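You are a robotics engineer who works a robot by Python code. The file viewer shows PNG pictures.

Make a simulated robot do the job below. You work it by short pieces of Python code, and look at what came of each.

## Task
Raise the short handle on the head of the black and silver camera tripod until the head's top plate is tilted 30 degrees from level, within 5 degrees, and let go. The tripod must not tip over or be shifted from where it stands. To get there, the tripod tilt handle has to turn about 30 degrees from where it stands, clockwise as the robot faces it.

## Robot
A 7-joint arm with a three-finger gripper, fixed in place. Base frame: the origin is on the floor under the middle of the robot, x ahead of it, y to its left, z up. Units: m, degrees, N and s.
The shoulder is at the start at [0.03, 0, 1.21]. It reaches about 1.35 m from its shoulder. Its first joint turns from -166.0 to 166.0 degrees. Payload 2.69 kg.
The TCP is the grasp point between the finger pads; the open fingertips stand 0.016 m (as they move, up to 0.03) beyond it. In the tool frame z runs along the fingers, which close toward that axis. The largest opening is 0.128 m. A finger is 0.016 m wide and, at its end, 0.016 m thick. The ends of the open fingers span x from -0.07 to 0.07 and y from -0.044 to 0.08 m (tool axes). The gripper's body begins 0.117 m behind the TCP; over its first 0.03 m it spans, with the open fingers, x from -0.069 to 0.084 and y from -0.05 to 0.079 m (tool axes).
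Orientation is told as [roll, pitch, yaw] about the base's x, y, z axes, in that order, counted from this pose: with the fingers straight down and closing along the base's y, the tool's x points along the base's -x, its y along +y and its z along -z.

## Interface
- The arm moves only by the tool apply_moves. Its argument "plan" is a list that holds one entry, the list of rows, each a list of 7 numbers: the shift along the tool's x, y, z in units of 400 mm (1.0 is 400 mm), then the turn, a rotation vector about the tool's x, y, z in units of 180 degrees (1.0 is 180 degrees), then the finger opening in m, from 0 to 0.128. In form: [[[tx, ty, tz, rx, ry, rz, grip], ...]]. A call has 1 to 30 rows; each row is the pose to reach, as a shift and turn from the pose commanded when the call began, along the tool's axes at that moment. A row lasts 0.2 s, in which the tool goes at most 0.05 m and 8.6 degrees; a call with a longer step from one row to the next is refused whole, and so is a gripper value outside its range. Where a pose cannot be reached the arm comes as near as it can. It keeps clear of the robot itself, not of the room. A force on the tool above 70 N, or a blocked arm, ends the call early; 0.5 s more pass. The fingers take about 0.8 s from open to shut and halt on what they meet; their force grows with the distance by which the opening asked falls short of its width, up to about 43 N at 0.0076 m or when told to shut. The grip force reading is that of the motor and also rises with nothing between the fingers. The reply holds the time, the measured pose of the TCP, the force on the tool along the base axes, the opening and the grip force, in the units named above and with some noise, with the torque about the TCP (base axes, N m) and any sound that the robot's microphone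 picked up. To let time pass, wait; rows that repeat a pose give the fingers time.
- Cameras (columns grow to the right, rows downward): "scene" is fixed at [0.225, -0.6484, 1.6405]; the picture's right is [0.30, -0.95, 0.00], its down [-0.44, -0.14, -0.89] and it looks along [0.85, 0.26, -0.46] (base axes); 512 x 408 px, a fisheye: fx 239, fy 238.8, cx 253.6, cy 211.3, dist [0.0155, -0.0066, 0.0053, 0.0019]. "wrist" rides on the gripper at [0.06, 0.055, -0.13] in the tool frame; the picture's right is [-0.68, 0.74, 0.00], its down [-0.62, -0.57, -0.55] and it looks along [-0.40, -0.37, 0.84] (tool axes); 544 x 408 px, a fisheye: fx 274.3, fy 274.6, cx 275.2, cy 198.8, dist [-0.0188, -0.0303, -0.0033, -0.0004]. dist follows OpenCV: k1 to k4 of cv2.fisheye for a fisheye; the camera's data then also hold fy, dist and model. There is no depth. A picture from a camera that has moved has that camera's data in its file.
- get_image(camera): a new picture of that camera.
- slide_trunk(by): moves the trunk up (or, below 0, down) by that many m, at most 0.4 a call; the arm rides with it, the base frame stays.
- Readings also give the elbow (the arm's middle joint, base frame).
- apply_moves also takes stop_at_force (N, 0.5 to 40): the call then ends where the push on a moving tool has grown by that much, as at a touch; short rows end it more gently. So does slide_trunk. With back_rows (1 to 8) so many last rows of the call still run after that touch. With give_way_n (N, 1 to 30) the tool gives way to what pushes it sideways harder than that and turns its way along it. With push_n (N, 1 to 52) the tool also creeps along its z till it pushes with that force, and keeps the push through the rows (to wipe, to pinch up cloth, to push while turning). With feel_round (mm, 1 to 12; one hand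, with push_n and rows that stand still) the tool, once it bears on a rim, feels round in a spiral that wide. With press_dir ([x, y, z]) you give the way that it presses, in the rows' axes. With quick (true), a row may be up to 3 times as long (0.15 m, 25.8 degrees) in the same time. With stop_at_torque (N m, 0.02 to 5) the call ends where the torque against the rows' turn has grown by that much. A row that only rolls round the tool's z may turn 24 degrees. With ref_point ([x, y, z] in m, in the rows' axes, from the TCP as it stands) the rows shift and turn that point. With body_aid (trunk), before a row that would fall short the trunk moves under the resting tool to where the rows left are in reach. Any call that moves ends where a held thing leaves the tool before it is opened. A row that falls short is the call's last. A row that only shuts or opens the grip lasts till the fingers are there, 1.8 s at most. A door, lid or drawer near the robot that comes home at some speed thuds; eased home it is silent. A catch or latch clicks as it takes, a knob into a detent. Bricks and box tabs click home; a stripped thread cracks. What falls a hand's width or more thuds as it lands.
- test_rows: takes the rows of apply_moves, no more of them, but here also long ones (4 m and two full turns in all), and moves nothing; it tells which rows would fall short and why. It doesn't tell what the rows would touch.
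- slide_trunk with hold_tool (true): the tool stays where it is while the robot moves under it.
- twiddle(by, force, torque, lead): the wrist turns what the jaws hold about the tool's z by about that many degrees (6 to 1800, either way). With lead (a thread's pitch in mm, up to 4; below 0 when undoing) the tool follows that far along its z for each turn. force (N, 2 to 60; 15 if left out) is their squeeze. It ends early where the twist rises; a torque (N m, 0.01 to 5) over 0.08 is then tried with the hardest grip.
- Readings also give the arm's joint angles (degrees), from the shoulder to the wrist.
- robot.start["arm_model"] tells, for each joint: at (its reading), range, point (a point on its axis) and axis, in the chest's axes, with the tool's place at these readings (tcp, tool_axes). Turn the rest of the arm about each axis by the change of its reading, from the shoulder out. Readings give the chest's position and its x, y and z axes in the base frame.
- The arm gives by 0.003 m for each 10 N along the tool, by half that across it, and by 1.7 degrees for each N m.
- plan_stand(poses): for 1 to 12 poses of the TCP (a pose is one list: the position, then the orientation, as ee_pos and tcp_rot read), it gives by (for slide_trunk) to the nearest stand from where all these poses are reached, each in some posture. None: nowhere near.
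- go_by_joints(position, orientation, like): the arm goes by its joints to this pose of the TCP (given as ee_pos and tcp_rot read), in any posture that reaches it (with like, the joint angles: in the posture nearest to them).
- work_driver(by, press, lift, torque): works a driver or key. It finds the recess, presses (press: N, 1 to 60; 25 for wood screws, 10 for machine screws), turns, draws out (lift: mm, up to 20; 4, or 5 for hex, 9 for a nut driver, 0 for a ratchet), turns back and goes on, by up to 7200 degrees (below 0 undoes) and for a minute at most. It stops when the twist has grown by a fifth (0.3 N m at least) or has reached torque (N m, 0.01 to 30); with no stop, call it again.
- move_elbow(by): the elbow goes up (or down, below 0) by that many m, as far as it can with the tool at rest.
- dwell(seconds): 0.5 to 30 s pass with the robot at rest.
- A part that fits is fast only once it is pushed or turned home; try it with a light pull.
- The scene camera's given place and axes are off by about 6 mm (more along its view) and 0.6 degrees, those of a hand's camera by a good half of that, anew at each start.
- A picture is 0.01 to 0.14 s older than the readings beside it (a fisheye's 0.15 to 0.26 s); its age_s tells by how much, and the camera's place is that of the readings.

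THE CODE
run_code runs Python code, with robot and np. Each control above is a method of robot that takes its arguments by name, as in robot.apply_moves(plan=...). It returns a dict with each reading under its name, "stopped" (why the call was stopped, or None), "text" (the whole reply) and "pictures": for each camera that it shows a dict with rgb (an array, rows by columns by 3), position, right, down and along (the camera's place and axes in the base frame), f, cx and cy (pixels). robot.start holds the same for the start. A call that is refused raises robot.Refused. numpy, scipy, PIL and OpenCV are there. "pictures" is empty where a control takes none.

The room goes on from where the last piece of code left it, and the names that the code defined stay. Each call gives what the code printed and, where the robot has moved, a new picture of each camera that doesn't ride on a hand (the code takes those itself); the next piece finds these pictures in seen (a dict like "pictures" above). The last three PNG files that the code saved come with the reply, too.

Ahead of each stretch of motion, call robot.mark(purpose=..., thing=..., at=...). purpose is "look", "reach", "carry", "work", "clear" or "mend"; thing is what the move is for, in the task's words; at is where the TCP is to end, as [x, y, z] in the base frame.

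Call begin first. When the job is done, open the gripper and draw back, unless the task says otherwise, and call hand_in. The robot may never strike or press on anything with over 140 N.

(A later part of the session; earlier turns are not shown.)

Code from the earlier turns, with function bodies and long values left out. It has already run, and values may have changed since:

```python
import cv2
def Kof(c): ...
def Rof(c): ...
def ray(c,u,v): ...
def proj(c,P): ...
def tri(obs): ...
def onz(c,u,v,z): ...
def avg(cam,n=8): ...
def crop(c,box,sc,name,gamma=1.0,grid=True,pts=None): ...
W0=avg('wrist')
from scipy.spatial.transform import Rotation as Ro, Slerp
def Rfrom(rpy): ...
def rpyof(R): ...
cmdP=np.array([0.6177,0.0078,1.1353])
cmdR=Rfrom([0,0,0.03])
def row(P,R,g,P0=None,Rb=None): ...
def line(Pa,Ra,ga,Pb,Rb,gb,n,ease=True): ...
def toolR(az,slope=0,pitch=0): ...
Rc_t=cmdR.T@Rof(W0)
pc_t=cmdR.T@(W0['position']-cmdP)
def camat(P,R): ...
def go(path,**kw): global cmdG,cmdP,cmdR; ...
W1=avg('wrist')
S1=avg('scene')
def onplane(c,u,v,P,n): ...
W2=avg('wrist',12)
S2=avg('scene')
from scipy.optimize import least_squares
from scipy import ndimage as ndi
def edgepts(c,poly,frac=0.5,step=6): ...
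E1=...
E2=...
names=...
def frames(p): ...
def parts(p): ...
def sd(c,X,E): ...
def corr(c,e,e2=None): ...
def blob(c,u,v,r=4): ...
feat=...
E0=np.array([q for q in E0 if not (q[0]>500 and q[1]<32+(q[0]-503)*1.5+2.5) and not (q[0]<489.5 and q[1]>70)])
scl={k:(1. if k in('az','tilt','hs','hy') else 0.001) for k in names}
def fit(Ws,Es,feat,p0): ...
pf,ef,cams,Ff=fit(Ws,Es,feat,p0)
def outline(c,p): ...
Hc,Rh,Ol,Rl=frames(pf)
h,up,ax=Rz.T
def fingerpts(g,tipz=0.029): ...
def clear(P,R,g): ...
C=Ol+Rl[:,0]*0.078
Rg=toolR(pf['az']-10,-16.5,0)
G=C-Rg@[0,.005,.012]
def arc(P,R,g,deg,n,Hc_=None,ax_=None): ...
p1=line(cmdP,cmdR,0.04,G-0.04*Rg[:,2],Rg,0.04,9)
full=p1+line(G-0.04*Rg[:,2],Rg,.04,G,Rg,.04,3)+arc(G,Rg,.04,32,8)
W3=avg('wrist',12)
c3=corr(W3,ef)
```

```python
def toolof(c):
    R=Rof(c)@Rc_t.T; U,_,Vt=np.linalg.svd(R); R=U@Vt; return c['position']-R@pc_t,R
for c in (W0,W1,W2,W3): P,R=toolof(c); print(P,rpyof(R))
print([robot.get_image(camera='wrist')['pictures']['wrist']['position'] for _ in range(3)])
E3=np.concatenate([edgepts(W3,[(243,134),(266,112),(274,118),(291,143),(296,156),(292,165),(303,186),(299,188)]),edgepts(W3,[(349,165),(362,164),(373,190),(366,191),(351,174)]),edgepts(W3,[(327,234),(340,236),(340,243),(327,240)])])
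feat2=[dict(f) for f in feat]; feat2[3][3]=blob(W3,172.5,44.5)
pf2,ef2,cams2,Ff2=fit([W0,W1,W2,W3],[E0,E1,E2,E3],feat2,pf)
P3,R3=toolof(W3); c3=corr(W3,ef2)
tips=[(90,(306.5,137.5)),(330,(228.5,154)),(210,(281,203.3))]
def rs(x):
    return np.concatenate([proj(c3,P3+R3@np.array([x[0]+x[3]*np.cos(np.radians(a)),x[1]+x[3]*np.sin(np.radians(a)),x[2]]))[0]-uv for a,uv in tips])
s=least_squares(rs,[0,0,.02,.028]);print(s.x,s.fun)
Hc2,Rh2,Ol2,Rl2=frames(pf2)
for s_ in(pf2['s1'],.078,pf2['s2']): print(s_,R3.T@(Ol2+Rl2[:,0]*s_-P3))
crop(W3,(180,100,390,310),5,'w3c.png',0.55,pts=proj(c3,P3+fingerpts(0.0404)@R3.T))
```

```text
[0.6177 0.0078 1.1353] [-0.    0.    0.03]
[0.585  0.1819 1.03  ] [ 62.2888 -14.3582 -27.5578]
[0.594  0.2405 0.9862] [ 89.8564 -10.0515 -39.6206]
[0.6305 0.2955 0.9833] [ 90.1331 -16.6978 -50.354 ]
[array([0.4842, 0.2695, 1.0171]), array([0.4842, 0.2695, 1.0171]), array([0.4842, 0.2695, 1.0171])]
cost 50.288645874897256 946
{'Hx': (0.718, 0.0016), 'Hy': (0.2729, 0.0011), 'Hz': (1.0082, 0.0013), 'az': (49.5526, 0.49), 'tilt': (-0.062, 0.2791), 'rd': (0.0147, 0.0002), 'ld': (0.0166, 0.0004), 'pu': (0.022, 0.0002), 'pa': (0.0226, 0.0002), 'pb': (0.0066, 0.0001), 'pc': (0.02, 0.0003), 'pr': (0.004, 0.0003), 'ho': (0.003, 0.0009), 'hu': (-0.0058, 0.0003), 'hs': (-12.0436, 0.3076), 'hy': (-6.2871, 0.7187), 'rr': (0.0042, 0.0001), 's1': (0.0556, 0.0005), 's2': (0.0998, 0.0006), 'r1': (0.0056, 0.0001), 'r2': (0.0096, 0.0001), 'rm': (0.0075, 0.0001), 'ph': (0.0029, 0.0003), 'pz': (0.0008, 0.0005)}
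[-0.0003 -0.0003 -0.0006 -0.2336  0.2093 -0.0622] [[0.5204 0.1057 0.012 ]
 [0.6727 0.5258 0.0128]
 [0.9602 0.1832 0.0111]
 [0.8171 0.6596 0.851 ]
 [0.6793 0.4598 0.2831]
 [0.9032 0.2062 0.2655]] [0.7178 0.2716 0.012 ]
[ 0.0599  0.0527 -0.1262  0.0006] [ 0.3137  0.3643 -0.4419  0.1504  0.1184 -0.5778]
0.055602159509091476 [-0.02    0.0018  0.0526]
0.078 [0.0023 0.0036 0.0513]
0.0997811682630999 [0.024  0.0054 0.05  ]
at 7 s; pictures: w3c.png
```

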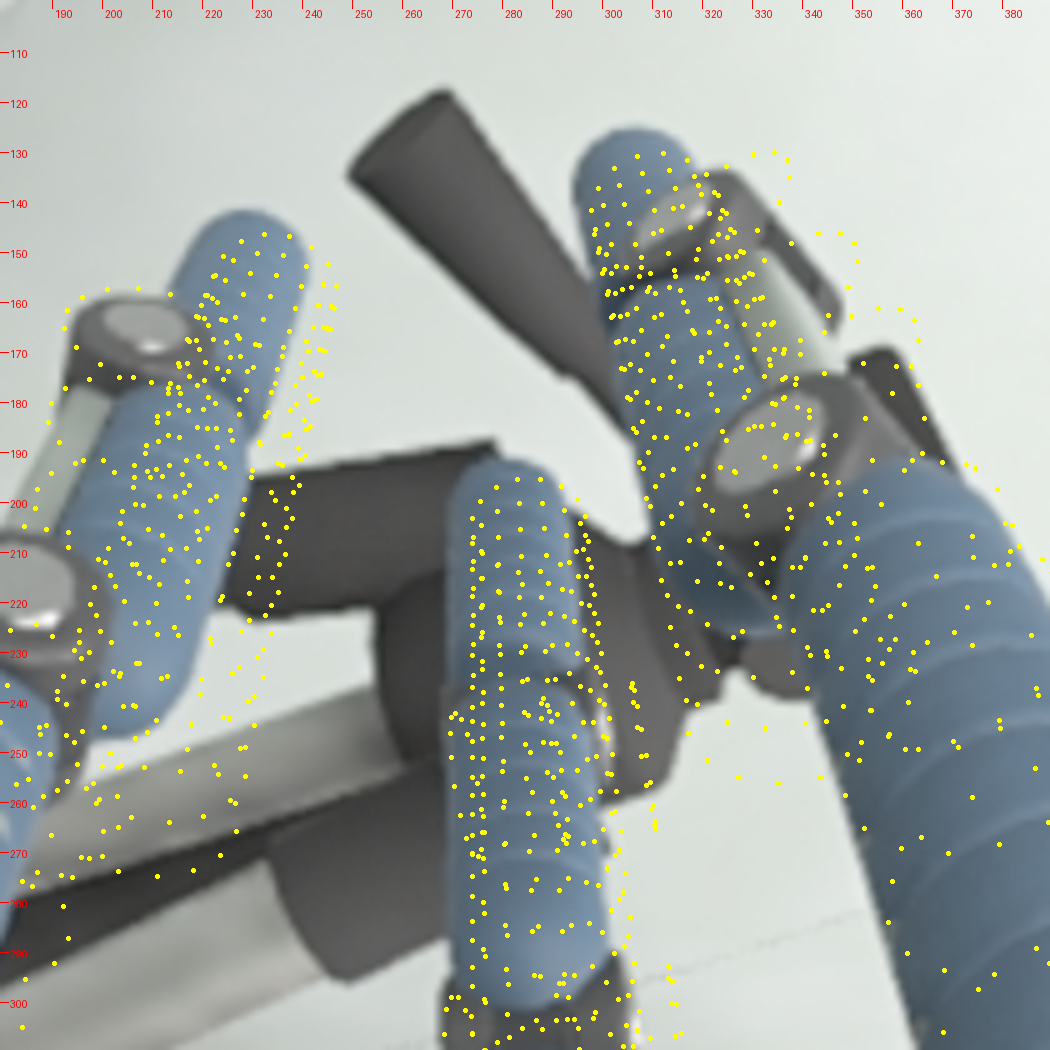

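```python
def fedge(c,poly,step=6):
    g=np.asarray(c['rgb'],float)[:,:,0]/255; sc=6
    poly=np.array(poly,np.float32); x0,y0=np.maximum(poly.min(0).astype(int)-4,0); x1,y1=poly.max(0).astype(int)+4
    sub=g[y0:y1,x0:x1]; hi=np.median(sub[sub>0.6]); lo=np.median(sub[sub<0.4])
    big=cv2.resize(sub,None,fx=sc,fy=sc,interpolation=cv2.INTER_CUBIC)
    cs,_=cv2.findContours((big<(lo+hi)/2).astype(np.uint8),cv2.RETR_LIST,cv2.CHAIN_APPROX_NONE)
    p=np.concatenate([k[::step,0] for k in cs]).astype(float); p=(p+.5)/sc-.5+[x0,y0]
    return np.array([q for q in p if cv2.pointPolygonTest(poly,(float(q[0]),float(q[1])),False)>0])
FE=[(0,90,fedge(W2,[(352,78),(385,78),(387,93),(380,128),(352,112)])),
    (0,330,fedge(W2,[(131,145),(152,127),(173,130),(173,155),(150,180),(144,172)])),
    (0,210,fedge(W2,[(283,251),(308,247),(310,294),(281,294)])),
    (1,90,fedge(W3,[(290,120),(316,120),(317,131),(299,152),(294,150),(290,140)])),
    (1,330,fedge(W3,[(212,155),(215,136),(246,136),(246,160),(235,183),(228,180)])),
    (1,210,fedge(W3,[(281,188),(292,188),(293,198),(281,198)]))]
def tcam(x):
    c=dict(W0); M=Rc_t@Ro.from_rotvec(np.radians(x[3:6])).as_matrix(); c['position']=np.array([.06,.055,-.13])+x[:3]; c['right'],c['down'],c['along']=M.T; return c
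def rays(c,E): return np.array([ray(c,*q) for q in E])
cI=dict(W0); cI['right'],cI['down'],cI['along']=np.eye(3)
FR=[rays(cI,E) for _,_,E in FE]
def fres(x):
    c=tcam(x); out=[]
    for (k,a,E),D in zip(FE,FR):
        rho=[.064,.0202][k]+x[6]; ctr=np.array([rho*np.cos(np.radians(a)),rho*np.sin(np.radians(a)),x[7+k]]); D=D@Rof(c).T
        pts=ctr-np.outer(np.linspace(0,.045,46),[0,0,1])-c['position']
        dist=np.linalg.norm(np.cross(D[:,None],pts[None]),axis=2).min(1)
        out.append((dist-x[9])/0.0004)
    out+=[x[:3]/.0025,x[3:6]/.3,[(x[6]-.008)/.0005,(x[7]-.008)/.001,(x[8]-.0215)/.0015]]
    return np.concatenate(out)
s=least_squares(fres,[0,0,0,0,0,0,.008,.008,.0215,.008],x_scale=[.001]*3+[.1]*3+[.001]*4,loss='soft_l1'); xf=s.x
print(s.cost,len(s.fun),xf,np.sqrt(np.diag(np.linalg.inv(s.jac.T@s.jac))))
crop(W2,(120,70,400,310),4,'a.png',0.7,pts=np.concatenate([E for k,a,E in FE if k==0]))
crop(W3,(180,100,390,310),5,'b.png',0.7,pts=np.concatenate([E for k,a,E in FE if k==1]))
```

```text
162.45240866023605 389 [-0.0042 -0.0023 -0.0034  0.317   0.2597 -0.0163  0.0084  0.0079  0.0227
  0.0078] [0.0004 0.0005 0.001  0.1326 0.1782 0.06   0.0001 0.0009 0.0009 0.    ]
at 7 s; pictures: a.png, b.png
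```

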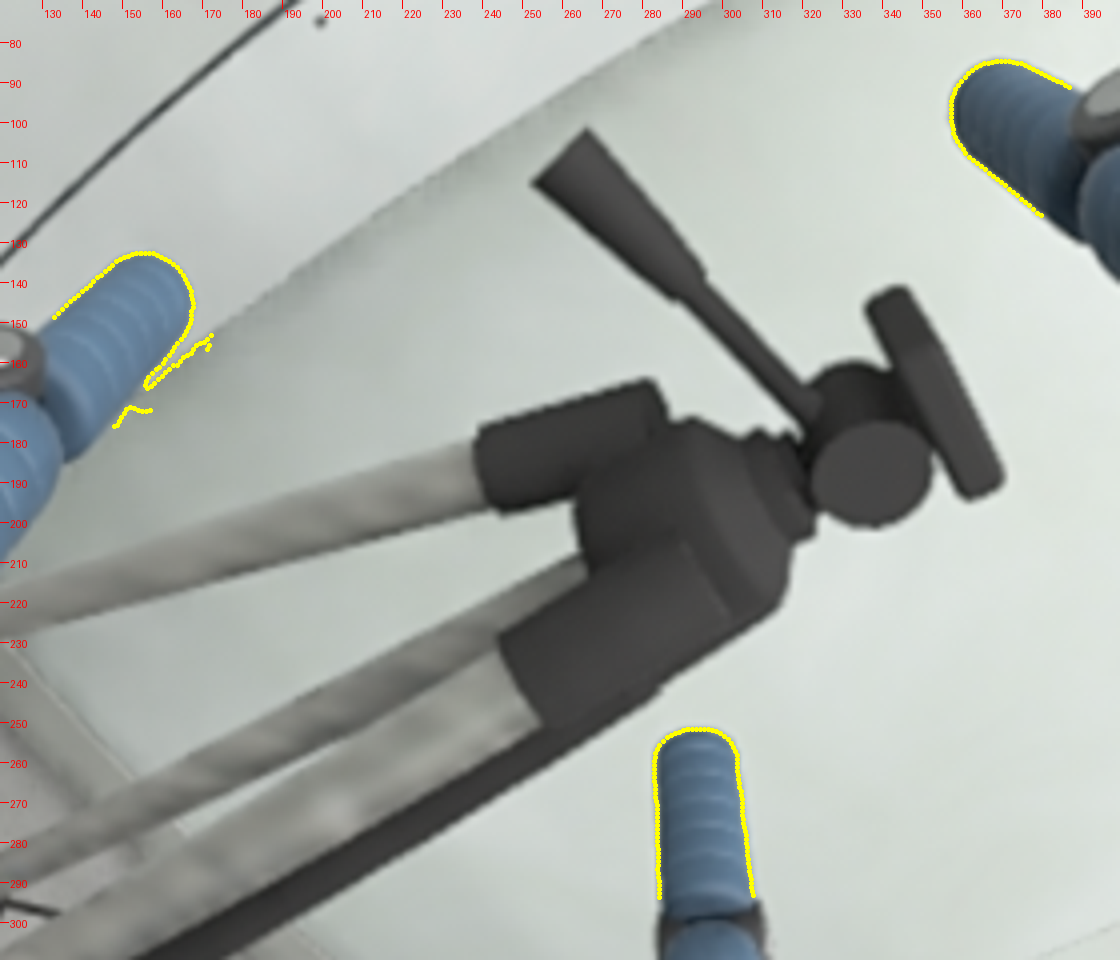

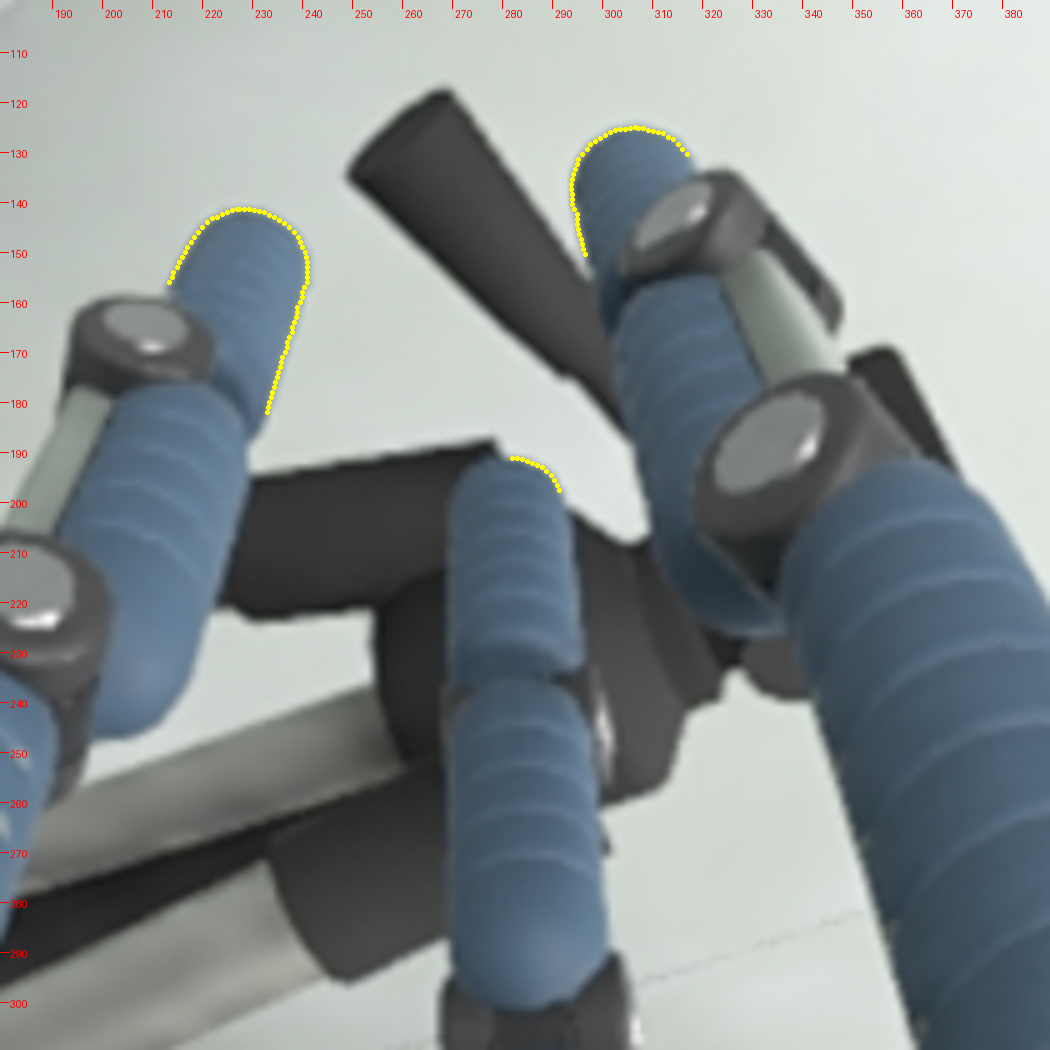

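```python
E=FE[1][2]; FE[1]=(0,330,np.array([q for q in E if q[1]<152 or (q[1]<160 and q[0]<167.5-(q[1]-152)*0.55)])); FR=[rays(cI,E) for _,_,E in FE]
pc_n=np.array([.06,.055,-.13])
eeP=[[0.618,0.0079,1.1359],[0.5832,0.1814,1.0282],[0.5945,0.2409,0.9857],[0.6307,0.2944,0.9799]]
eeR=[[0,-.1,.1],[62.2,-14.3,-27.6],[89.9,-10,-39.7],[90.1,-16.7,-50.5]]
cP=[[0.6177,0.0078,1.1353],[0.5828,0.1822,1.0301],[0.594,0.2425,0.985],[0.6296,0.2966,0.9807]]
def toolest(c,ep,er,cp):
    R=Rof(c)@Rc_t.T; U,_,Vt=np.linalg.svd(R); R=U@Vt; P=c['position']-R@pc_n
    print(P-cp,np.array(ep)-cp)
    return 0.38*P+0.38*np.array(ep)+0.24*np.array(cp),Ro.from_matrix([R,Rfrom(er)]).mean().as_matrix()
TP=[toolest(*a) for a in zip([W0,W1,W2,W3],eeP,eeR,cP)]
def wcam(T,xf,q=np.zeros(6)):
    t=tcam(xf); P=T[0]+q[:3]; R=Ro.from_rotvec(np.radians(q[3:])).as_matrix()@T[1]; c=dict(W0); c['position']=P+R@t['position']; c['right'],c['down'],c['along']=(R@Rof(t)).T; c['P']=P;c['R']=R; return c
def fit2(TP,Es,feat,p0,xf0):
    F0=np.array([tri([(wcam(TP[i],xf0),*uv) for i,uv in f.items()])[0] for f in feat]); n=len(names); m=len(TP)
    def unpack(x):
        p={k:p0[k]+x[i]*scl[k] for i,k in enumerate(names)}
        e=xf0+x[n:n+10]*([.001]*3+[.1]*3+[.001]*4); e2=x[n+10:n+10+6*m].reshape(m,6)*([.0007]*3+[.06]*3)
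        return p,e,[wcam(T,e,q) for T,q in zip(TP,e2)],F0+x[n+10+6*m:].reshape(-1,3)*0.01
    def res(x):
        p,e,cams,F=unpack(x); P,_=parts(p); out=[]
        for c,E in zip(cams,Es): out.append((np.min([sd(c,X,E) for X in P],0)-0.4)/0.6)
        for f,X in zip(feat,F):
            for i,uv in f.items(): out.append((proj(cams[i],X)[0]-uv)/0.6)
        out.append((F[:3,2]-0.012)/0.006); out.append(fres(e))
        out.append(x[n+10:n+10+6*m]); out.append(x[:n]/10); out.append([p['ph']/.002,p['pz']/.001,p['hy']/6])
        return np.concatenate(out)
    s=least_squares(res,np.zeros(n+10+6*m+3*len(feat)),loss='soft_l1',f_scale=2,max_nfev=30)
    cov=np.linalg.inv(s.jac.T@s.jac); p,e,cams,F=unpack(s.x)
    print('cost',s.cost,len(s.fun)); print({k:(round(float(p[k]),4),round(float(np.sqrt(cov[i,i])*scl[k]),4)) for i,k in enumerate(names)}); print(e,F,F[:3].mean(0)); print(s.x[n+10:n+10+6*m].reshape(m,6))
    return p,e,cams,F
pf3,xf3,cams3,Ff3=fit2(TP,[E0,E1,E2,E3],feat2,pf2,xf)
Hc3,Rh3,Ol3,Rl3=frames(pf3); P3,R3=cams3[3]['P'],cams3[3]['R']; print(P3,P3-cmdP,rpyof(R3))
for s_ in(pf3['s1'],.078,pf3['s2']): print(s_,R3.T@(Ol3+Rl3[:,0]*s_-P3))
print('hinge in tool',R3.T@(Hc3-P3))
```

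```text
[-0.0005 -0.0013 -0.0009] [0.0003 0.0001 0.0006]
[ 0.0022 -0.0001 -0.0018] [ 0.0004 -0.0008 -0.0019]
[ 0.0004 -0.0012 -0.0001] [ 0.0005 -0.0016  0.0007]
[ 0.0015 -0.0004  0.0012] [ 0.0011 -0.0022 -0.0008]
cost 91.81743432975102 1289
{'Hx': (0.7215, 0.0011), 'Hy': (0.2712, 0.0007), 'Hz': (1.0074, 0.0005), 'az': (50.0679, 0.4833), 'tilt': (0.2152, 0.2364), 'rd': (0.0143, 0.0002), 'ld': (0.0165, 0.0004), 'pu': (0.022, 0.0002), 'pa': (0.0221, 0.0002), 'pb': (0.0062, 0.0001), 'pc': (0.0194, 0.0003), 'pr': (0.0034, 0.0003), 'ho': (0.0024, 0.0009), 'hu': (-0.0056, 0.0003), 'hs': (-12.3962, 0.3112), 'hy': (-7.1638, 0.7284), 'rr': (0.0037, 0.0001), 's1': (0.0558, 0.0005), 's2': (0.0996, 0.0005), 'r1': (0.0052, 0.0001), 'r2': (0.0093, 0.0001), 'rm': (0.0072, 0.0001), 'ph': (0.0029, 0.0003), 'pz': (0.0008, 0.0005)}
[-0.0048 -0.0016 -0.      0.0992 -0.0148 -0.1188  0.0082  0.0104  0.0248
  0.0077] [[0.5188 0.1039 0.0124]
 [0.6708 0.5243 0.0131]
 [0.9577 0.1824 0.0112]
 [0.8158 0.6557 0.8515]
 [0.6775 0.4558 0.2894]
 [0.8945 0.2051 0.2825]] [0.7158 0.2702 0.0122]
[[-0.95   -0.8936 -1.1281  0.6183 -0.7368  0.379 ]
 [-0.2446 -0.7464  0.7132 -1.1695 -0.0571 -0.0781]
 [ 0.7348 -0.0059 -0.1244 -0.5861  0.8234  0.0029]
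 [ 0.3944  2.3864  0.4398  0.5862  0.0429 -0.0063]]
[0.6309 0.2973 0.9812] [0.0012 0.0007 0.0005] [ 90.1378 -16.6701 -50.4335]
0.05578114769901674 [-0.0246  0.0018  0.0526]
0.078 [-0.0024  0.0036  0.0514]
0.09956274704959303 [0.019  0.0053 0.0502]
hinge in tool [-0.0821  0.0026  0.0533]
at 7 s; pictures: none, as the robot has not moved
```

```python
Hc,Rh,Ol,Rl=frames(pf3); Rz=toolR(pf3['az']); h,up,ax=Rz.T; Ff=Ff3
C=Ol+Rl[:,0]*0.077; Rg=toolR(pf['az']-10,-16.8,0); off=0.6*(P3-cmdP); G=C-Rg@[0,.005,.012]-off
print(G,cmdR.T@(G-cmdP),np.min([clear(G+off-Rg[:,2]*b,Rg,.04) for b in np.linspace(0,.04,9)],0))
robot.mark(purpose='reach',thing='tripod tilt handle',at=[float(x) for x in G])
r4=go(line(cmdP,cmdR,0.04,G,Rg,0.04,5))
W4=avg('wrist',12);S4=avg('scene')
T4=toolest(W4,r4['ee_pos'],r4['tcp_rot'],cmdP); c4=wcam(T4,xf3)
crop(W4,(0,0,544,408),2,'w4.png',0.8,False)
crop(W4,(200,110,390,300),5,'w4c.png',0.55,pts=outline(c4,pf3))
```

```text
[0.6629 0.3191 0.9805] [-0.0036 -0.0012  0.04  ] [0.0093 0.0152 0.0041 0.0514]
clock: 8.2
ee_pos: [0.6634, 0.3191, 0.9797]
tcp_rot: [90.0, -16.7, -50.4]
ft_force: [0.3, 0.2, 0.1]
wrist_torque: [0.01, 0.0, -0.02]
gripper_width: 0.0404
gripper_force: 0.0
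joint angles: [-18.5, 1.6, 83.0, 82.9, 158.5, 78.4, -102.1]
elbow: [0.3003, 0.0914, 1.4677]
joints allow a turn about the tool's z of: [280.0, -70.0]
trunk travel left (down, up): [-0.157, 0.193]
chest position: [0.0, 0.0001, 1.2093]
chest axes: [[1.0, 0.0004, 0.0001], [-0.0004, 1.0, 0.0001], [-0.0001, -0.0001, 1.0]]
cmd [0.6629 0.3191 0.9805] [ 90.   -16.8  -50.41]
[ 0.001  -0.0002 -0.001 ] [ 0.0005 -0.     -0.0008]
at 8 s; pictures: scene, w4.png, w4c.png
```

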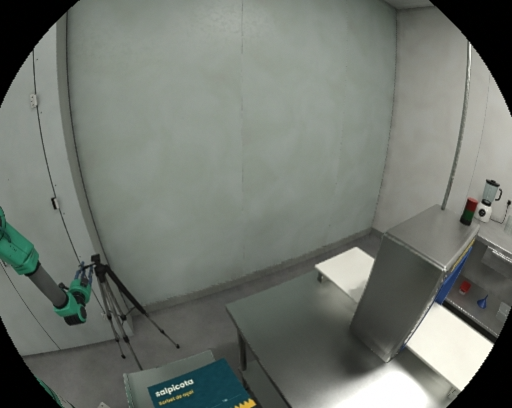

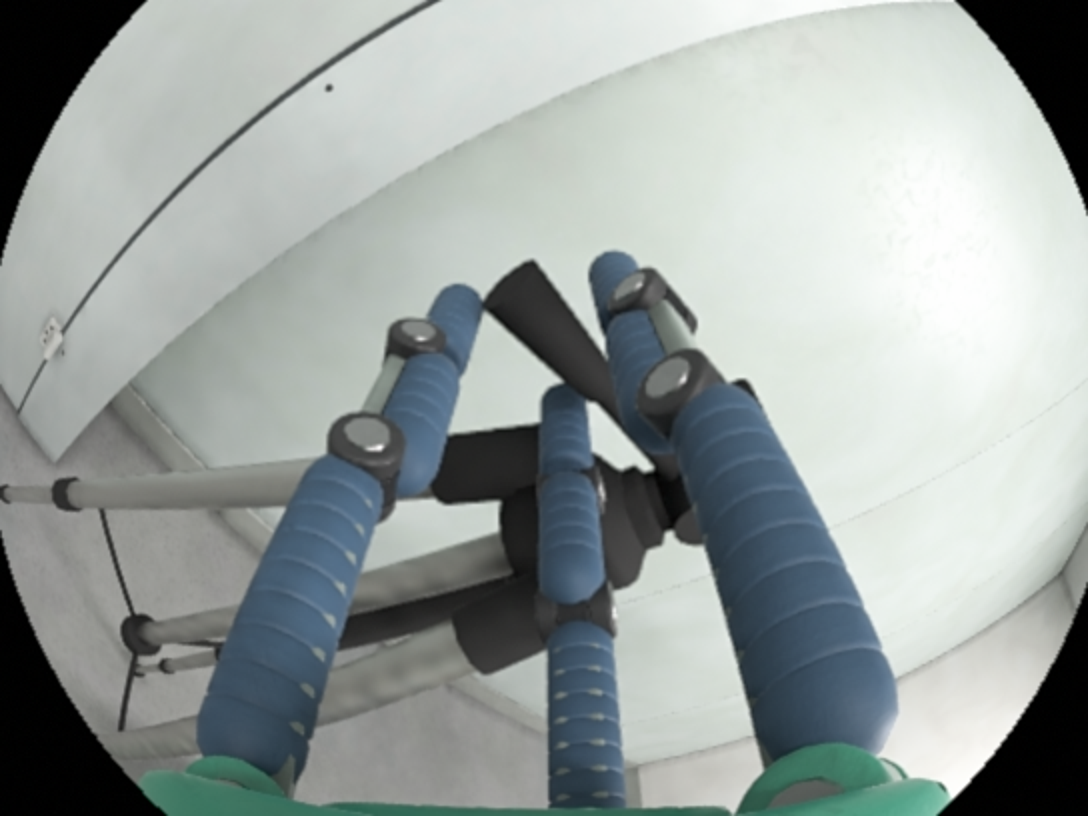

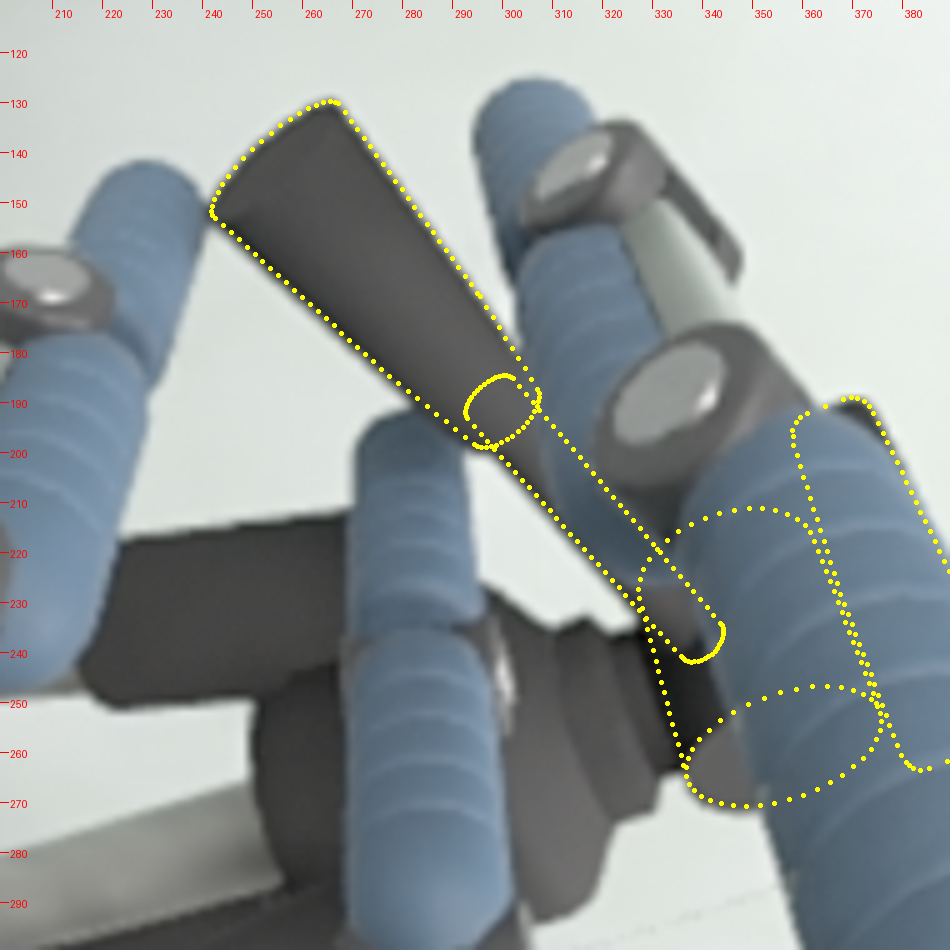

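```python
r5=go([(cmdP,cmdR,g) for g in (0.031,0.025,0.021)])
W5=avg('wrist',12);S5=avg('scene')
T5=toolest(W5,r5['ee_pos'],r5['tcp_rot'],cmdP); c5=wcam(T5,xf3)
crop(W5,(0,0,544,408),2,'w5.png',0.8,False)
crop(W5,(200,110,390,300),5,'w5c.png',0.55,pts=outline(c4,pf3))
```

```text
clock: 9.6
ee_pos: [0.663, 0.3174, 0.9806]
tcp_rot: [89.7, -16.1, -50.3]
ft_force: [0.5, 0.2, 0.4]
mean force: [0.26, -0.14, -0.18]
wrist_torque: [0.36, 0.35, -0.03]
gripper_width: 0.0273
gripper_force: 27.4
joint angles: [-18.4, 1.5, 82.8, 83.1, 158.3, 77.9, -101.5]
elbow: [0.3044, 0.0885, 1.4657]
joints allow a turn about the tool's z of: [280.0, -70.0]
trunk travel left (down, up): [-0.157, 0.193]
chest position: [0.0003, 0.0003, 1.2093]
chest axes: [[1.0, 0.0004, -0.0002], [-0.0004, 1.0, -0.0001], [0.0002, 0.0001, 1.0]]
cmd [0.6629 0.3191 0.9805] [ 90.   -16.8  -50.41]
[0.0019 0.0002 0.0004] [ 0.0001 -0.0017  0.0001]
at 10 s; pictures: scene, w5.png, w5c.png
```

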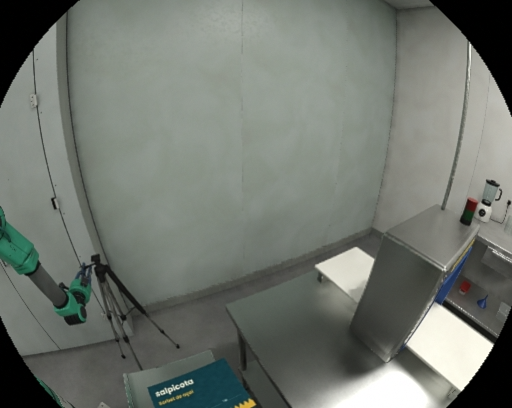

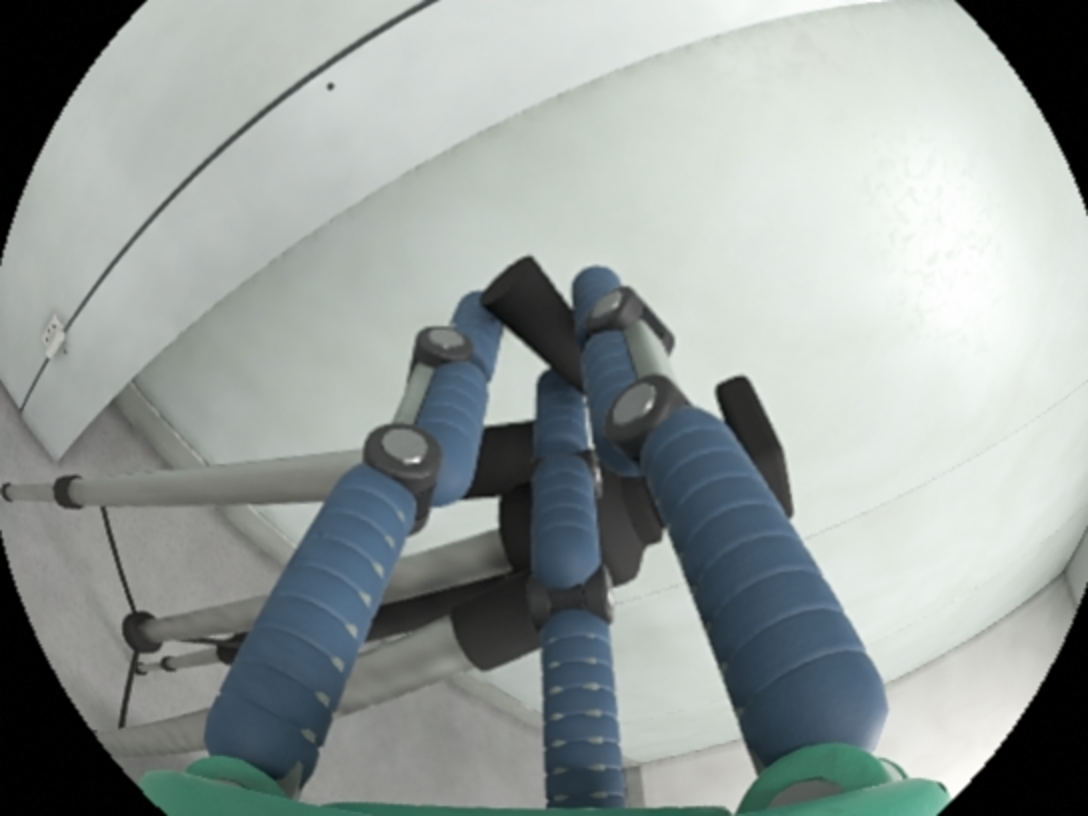

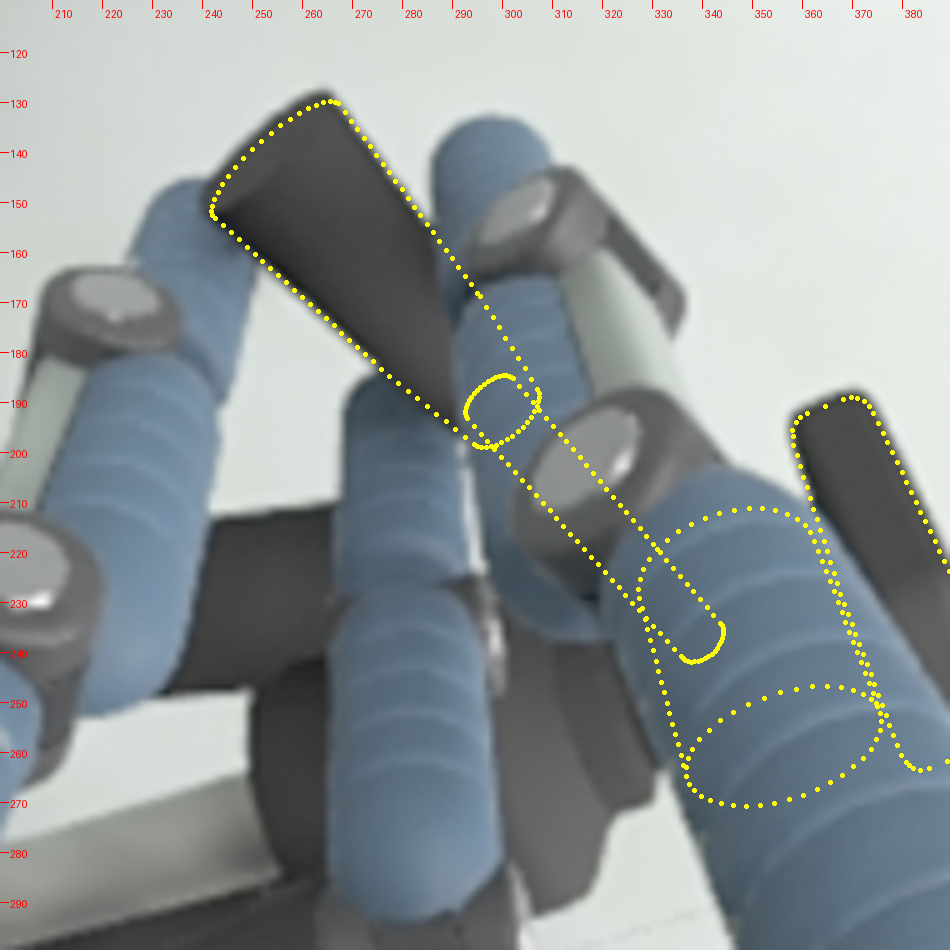

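```python
Pg,Rgr=cmdP.copy(),cmdR.copy(); Hcmd=Hc-np.array([0.0008,-0.0002,-0.0002]); Cg=Pg+Rgr@[0,.005,.012]
def pose(deg,roll,g=0.018,dH=np.zeros(3)):
    Qr=Ro.from_rotvec(Rgr[:,2]*np.radians(roll)).as_matrix(); P=Cg+Qr@(Pg-Cg); R=Qr@Rgr
    Q=Ro.from_rotvec(ax*np.radians(deg)).as_matrix()
    return (Hcmd+dH+Q@(P-Hcmd),Q@R,g)
robot.mark(purpose='work',thing='tripod tilt handle',at=[float(x) for x in pose(30,5)[0]])
r6=go([pose(d,ro) for d,ro in [(0.3,2.5),(1.2,4.5),(3,5),(5,5),(7,5),(9,5)]])
W6=avg('wrist',12);S6=avg('scene')
T6=toolest(W6,r6['ee_pos'],r6['tcp_rot'],cmdP); c6=wcam(T6,xf3)
crop(W6,(0,0,544,408),2,'w6.png',0.8,False)
crop(W6,(210,110,410,310),5,'w6c.png',0.55,pts=outline(c6,{**pf3,'tilt':9.2}))
```

```text
clock: 11.3
ee_pos: [0.6609, 0.3202, 0.9924]
tcp_rot: [88.4, -3.2, -50.3]
ft_force: [1.1, -0.9, 1.3]
wrist_torque: [-0.23, -0.11, -0.07]
gripper_width: 0.0252
gripper_force: 35.6
joint angles: [-19.0, -0.1, 80.7, 86.2, 158.7, 76.0, -88.5]
elbow: [0.2916, 0.0917, 1.4861]
joints allow a turn about the tool's z of: [260.0, -80.0]
trunk travel left (down, up): [-0.157, 0.193]
chest position: [0.0001, 0.0002, 1.2093]
chest axes: [[1.0, 0.0004, -0.0001], [-0.0004, 1.0, 0.0], [0.0001, 0.0, 1.0]]
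cmd [0.6601 0.3216 0.9926] [ 88.37  -2.95 -50.2 ]
[ 0.0007 -0.0003 -0.0003] [ 0.0008 -0.0014 -0.0002]
at 11 s; pictures: scene, w6.png, w6c.png
```

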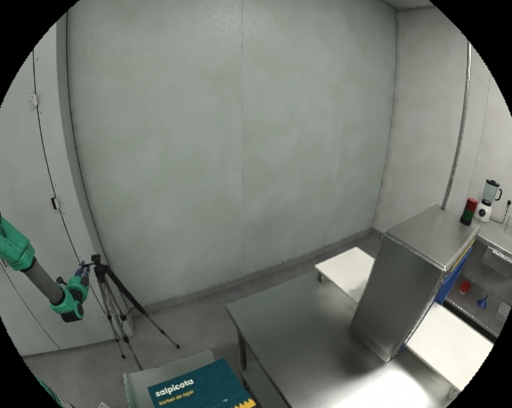

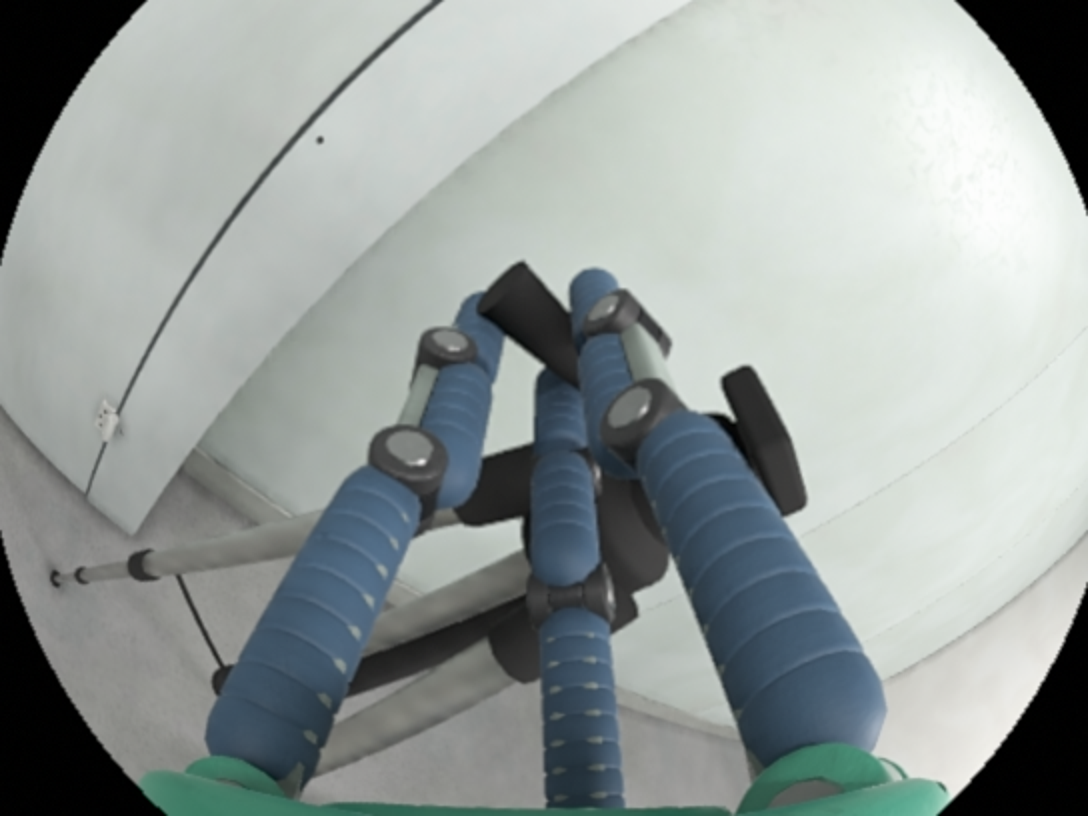

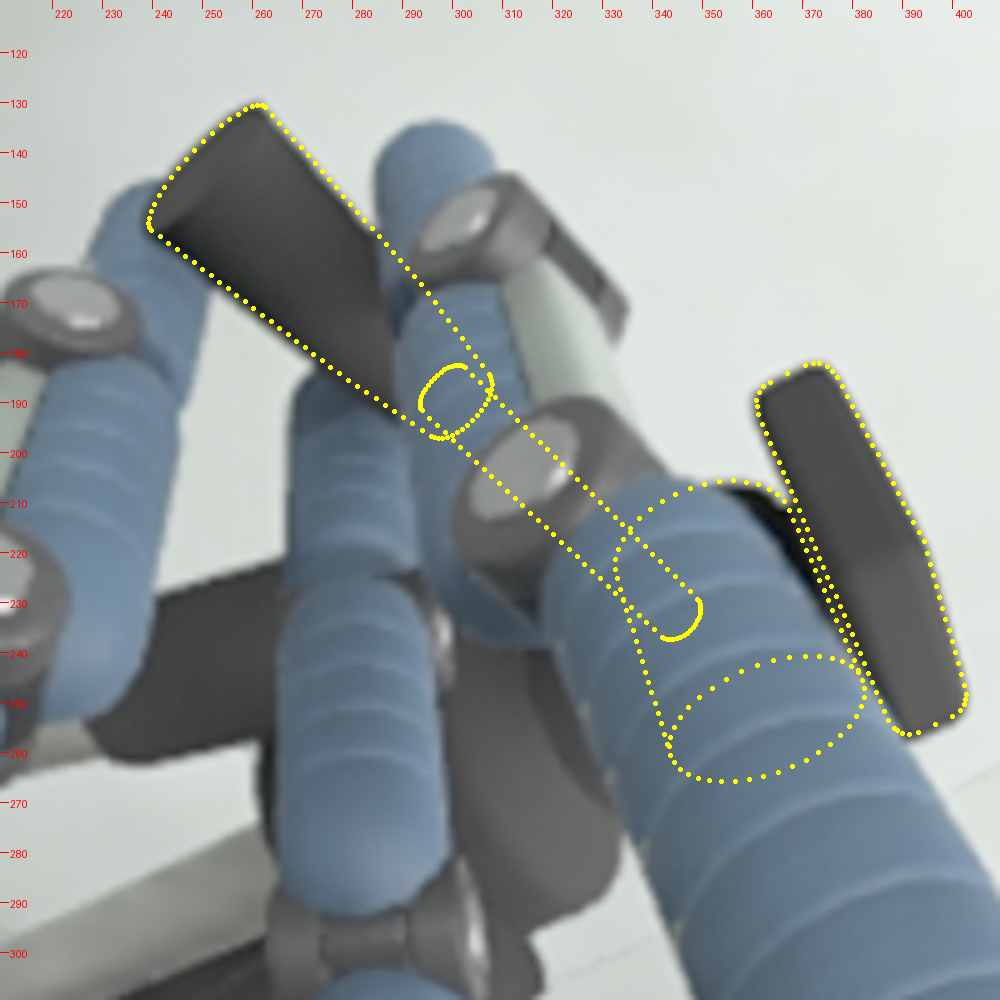

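```python
def shift(a,b,box):
    A=np.asarray(a['rgb'],float).mean(2);B=np.asarray(b['rgb'],float).mean(2)
    A=ndi.gaussian_filter(A,.7);B=ndi.gaussian_filter(B,.7)
    yy,xx=np.mgrid[box[1]:box[3],box[0]:box[2]]
    f=lambda x:(ndi.map_coordinates(B,[yy+x[1],xx+x[0]],order=3)*x[2]+x[3]-A[yy,xx]).ravel()
    return least_squares(f,[0.01,0.01,1,0]).x[:2].round(2)
boxes={'hub':(102,261,114,274),'footL':(118,351,128,361),'footFar':(172,341,182,351),'collar':(119,312,128,321),'nearcollar':(122,334,131,344),'ref':(28,90,40,110)}
for Sx in (S2,S4,S5,S6): print({k:shift(S1,Sx,b).tolist() for k,b in boxes.items()})
```

```text
{'hub': [0.05, 0.01], 'footL': [0.0, -0.0], 'footFar': [0.03, 0.01], 'collar': [-0.02, 0.02], 'nearcollar': [-0.01, -0.02], 'ref': [-0.0, 0.01]}
{'hub': [0.08, 0.03], 'footL': [-0.0, -0.0], 'footFar': [0.02, 0.04], 'collar': [-0.06, -0.01], 'nearcollar': [-0.01, -0.01], 'ref': [-0.0, 0.0]}
{'hub': [0.07, 0.02], 'footL': [0.01, 0.01], 'footFar': [0.04, 0.03], 'collar': [-0.16, -0.09], 'nearcollar': [-0.04, -0.01], 'ref': [-0.0, -0.0]}
{'hub': [-0.02, 0.19], 'footL': [0.01, -0.0], 'footFar': [-0.01, 0.09], 'collar': [-0.28, 0.0], 'nearcollar': [-0.23, -0.04], 'ref': [-0.0, 0.0]}
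at 11 s; pictures: none, as the robot has not moved
```

```python
n=9; path=[]
for i in range(1,n+1):
    t=i/n; t=0.5*t+0.5*(3*t*t-2*t**3); path.append(pose(9+21.2*t,5,dH=-0.0007*h*t))
robot.mark(purpose='work',thing='tripod tilt handle',at=[float(x) for x in path[-1][0]])
r7=go(path)
W7=avg('wrist',12);S7=avg('scene')
T7=toolest(W7,r7['ee_pos'],r7['tcp_rot'],cmdP); c7=wcam(T7,xf3)
print({k:shift(S1,S7,b).tolist() for k,b in boxes.items()})
crop(W7,(0,0,544,408),2,'w7.png',0.8,False)
crop(W7,(210,110,410,310),5,'w7c.png',0.55,pts=outline(c7,{**pf3,'tilt':30.2}))
```

```text
clock: 13.4
ee_pos: [0.6604, 0.3207, 1.0216]
tcp_rot: [84.4, 17.7, -50.6]
ft_force: [-0.9, -2.2, -1.8]
wrist_torque: [-0.15, 0.04, -0.02]
gripper_width: 0.0252
gripper_force: 36.0
joint angles: [-18.2, -3.2, 75.5, 91.9, 155.8, 70.2, -65.7]
elbow: [0.2779, 0.0812, 1.5284]
joints allow a turn about the tool's z of: [240.0, -110.0]
trunk travel left (down, up): [-0.157, 0.193]
chest position: [0.0001, 0.0002, 1.2093]
chest axes: [[1.0, 0.0004, -0.0001], [-0.0004, 1.0, 0.0], [0.0001, 0.0, 1.0]]
cmd [0.6605 0.3212 1.0221] [ 84.48  17.9  -50.72]
[ 0.0002  0.0014 -0.0011] [-0.0001 -0.0005 -0.0005]
{'hub': [0.08, 0.19], 'footL': [-0.0, 0.0], 'footFar': [-0.12, 0.03], 'collar': [-0.17, 0.07], 'nearcollar': [-0.2, 0.1], 'ref': [-0.0, 0.01]}
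at 13 s; pictures: scene, w7.png, w7c.png
```

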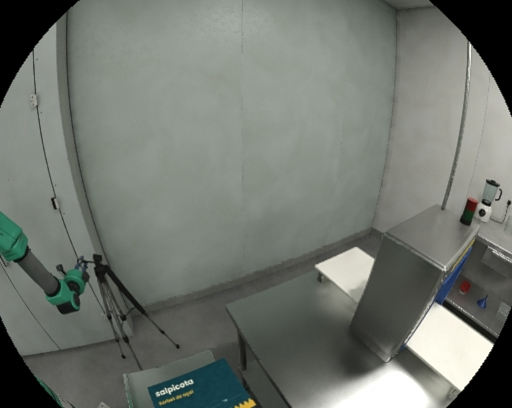

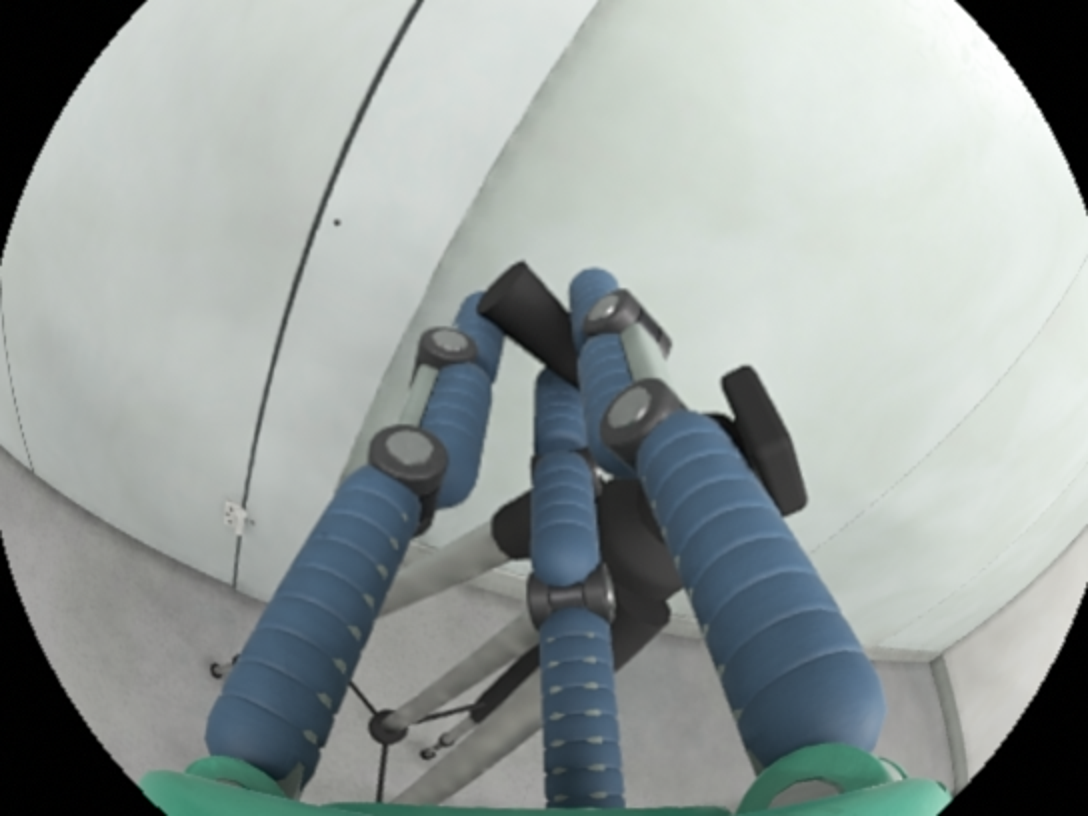

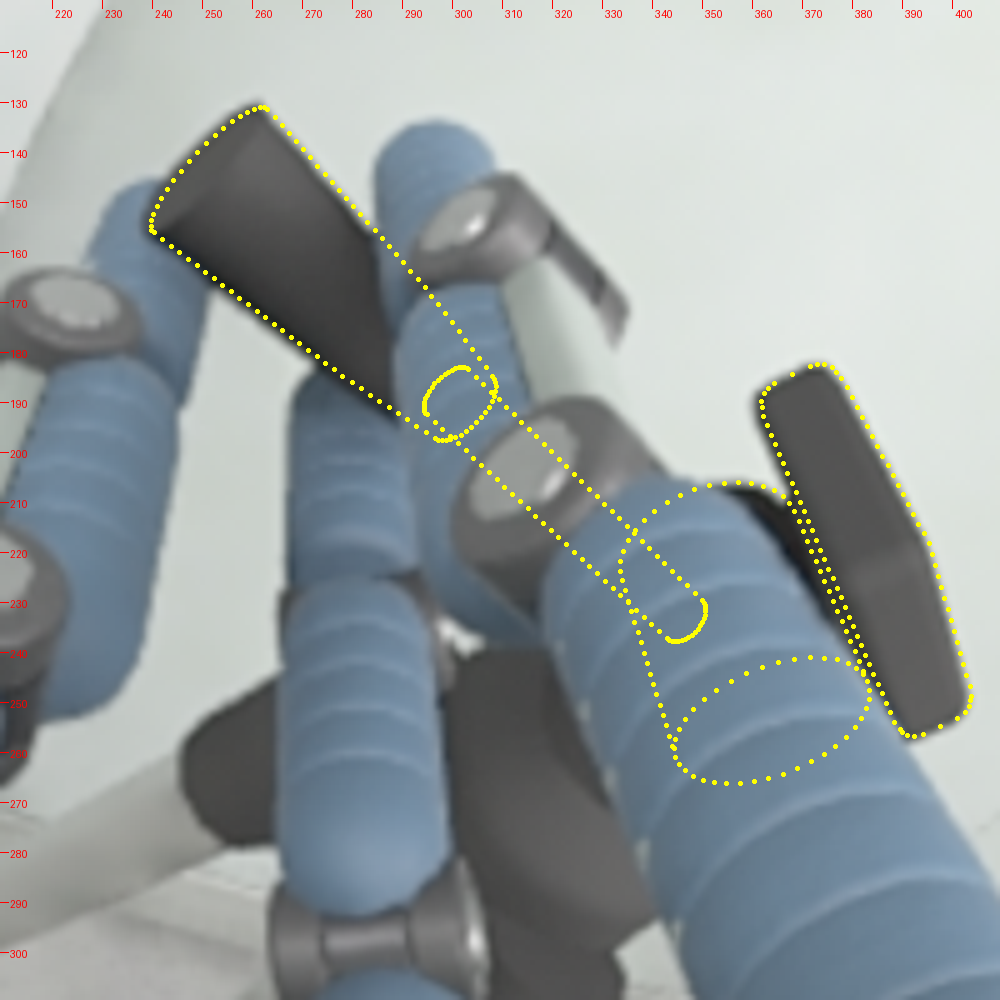

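```python
for b in np.arange(0,0.15,0.02): print(round(b,2),[clear(cmdP-cmdR[:,2]*b,cmdR,g).min().round(3) for g in (0.044,0.05,0.08,0.128)])
Pout=cmdP-cmdR[:,2]*0.14
print(Pout,robot.test_rows(plan=[[row(*p) for p in line(cmdP,cmdR,.045,Pout,cmdR,.045,8)]])['text'])
```

```text
0.0 [np.float64(0.025), np.float64(0.023), np.float64(0.01), np.float64(-0.008)]
0.02 [np.float64(0.032), np.float64(0.029), np.float64(0.015), np.float64(0.0)]
0.04 [np.float64(0.038), np.float64(0.036), np.float64(0.024), np.float64(0.008)]
0.06 [np.float64(0.05), np.float64(0.048), np.float64(0.036), np.float64(0.017)]
0.08 [np.float64(0.062), np.float64(0.059), np.float64(0.048), np.float64(0.033)]
0.1 [np.float64(0.074), np.float64(0.072), np.float64(0.062), np.float64(0.051)]
0.12 [np.float64(0.089), np.float64(0.087), np.float64(0.079), np.float64(0.07)]
0.14 [np.float64(0.105), np.float64(0.104), np.float64(0.097), np.float64(0.089)]
[0.5553 0.2298 1.0349] every row is in reach
at 13 s; pictures: scene
```

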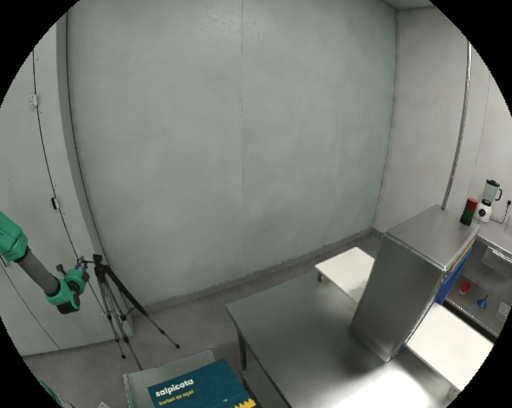

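```python
robot.mark(purpose='clear',thing='tripod tilt handle',at=[float(x) for x in Pout])
back=line(cmdP,cmdR,.055,Pout,cmdR,.055,8)
gs=[.055,.055,.055,.08,.11,.128,.128,.128]
r8=go([(cmdP,cmdR,0.055)]+[(P,R,g) for (P,R,_),g in zip(back,gs)])
W8=avg('wrist',12);S8=avg('scene')
T8=toolest(W8,r8['ee_pos'],r8['tcp_rot'],cmdP); c8=wcam(T8,xf3)
print({k:shift(S1,S8,b).tolist() for k,b in boxes.items()})
crop(W8,(0,0,544,408),2,'w8.png',0.8,False,pts=proj(c8,Ff3))
crop(W8,(250,95,390,235),7,'w8c.png',0.55,pts=outline(c8,{**pf3,'tilt':30.2}))
```

```text
clock: 16.0
ee_pos: [0.5555, 0.2297, 1.035]
tcp_rot: [84.5, 18.0, -50.8]
ft_force: [-0.7, -1.0, 0.1]
wrist_torque: [-0.01, 0.02, -0.06]
gripper_width: 0.128
gripper_force: 0.0
joint angles: [-8.5, -14.2, 77.9, 108.0, 147.0, 77.7, -67.4]
elbow: [0.2282, 0.0296, 1.5584]
joints allow a turn about the tool's z of: [250.0, -110.0]
trunk travel left (down, up): [-0.157, 0.193]
chest position: [-0.0002, 0.0003, 1.2093]
chest axes: [[1.0, 0.0004, 0.0002], [-0.0004, 1.0, -0.0001], [-0.0002, 0.0001, 1.0]]
cmd [0.5553 0.2298 1.0349] [ 84.48  17.9  -50.72]
[-0.0006  0.0004 -0.0005] [ 0.0002 -0.0001  0.0001]
{'hub': [0.03, 0.37], 'footL': [-0.01, -0.01], 'footFar': [-0.1, 0.2], 'collar': [-0.2, 0.15], 'nearcollar': [-0.29, 0.3], 'ref': [0.0, -0.0]}
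at 16 s; pictures: scene, w8.png, w8c.png
```

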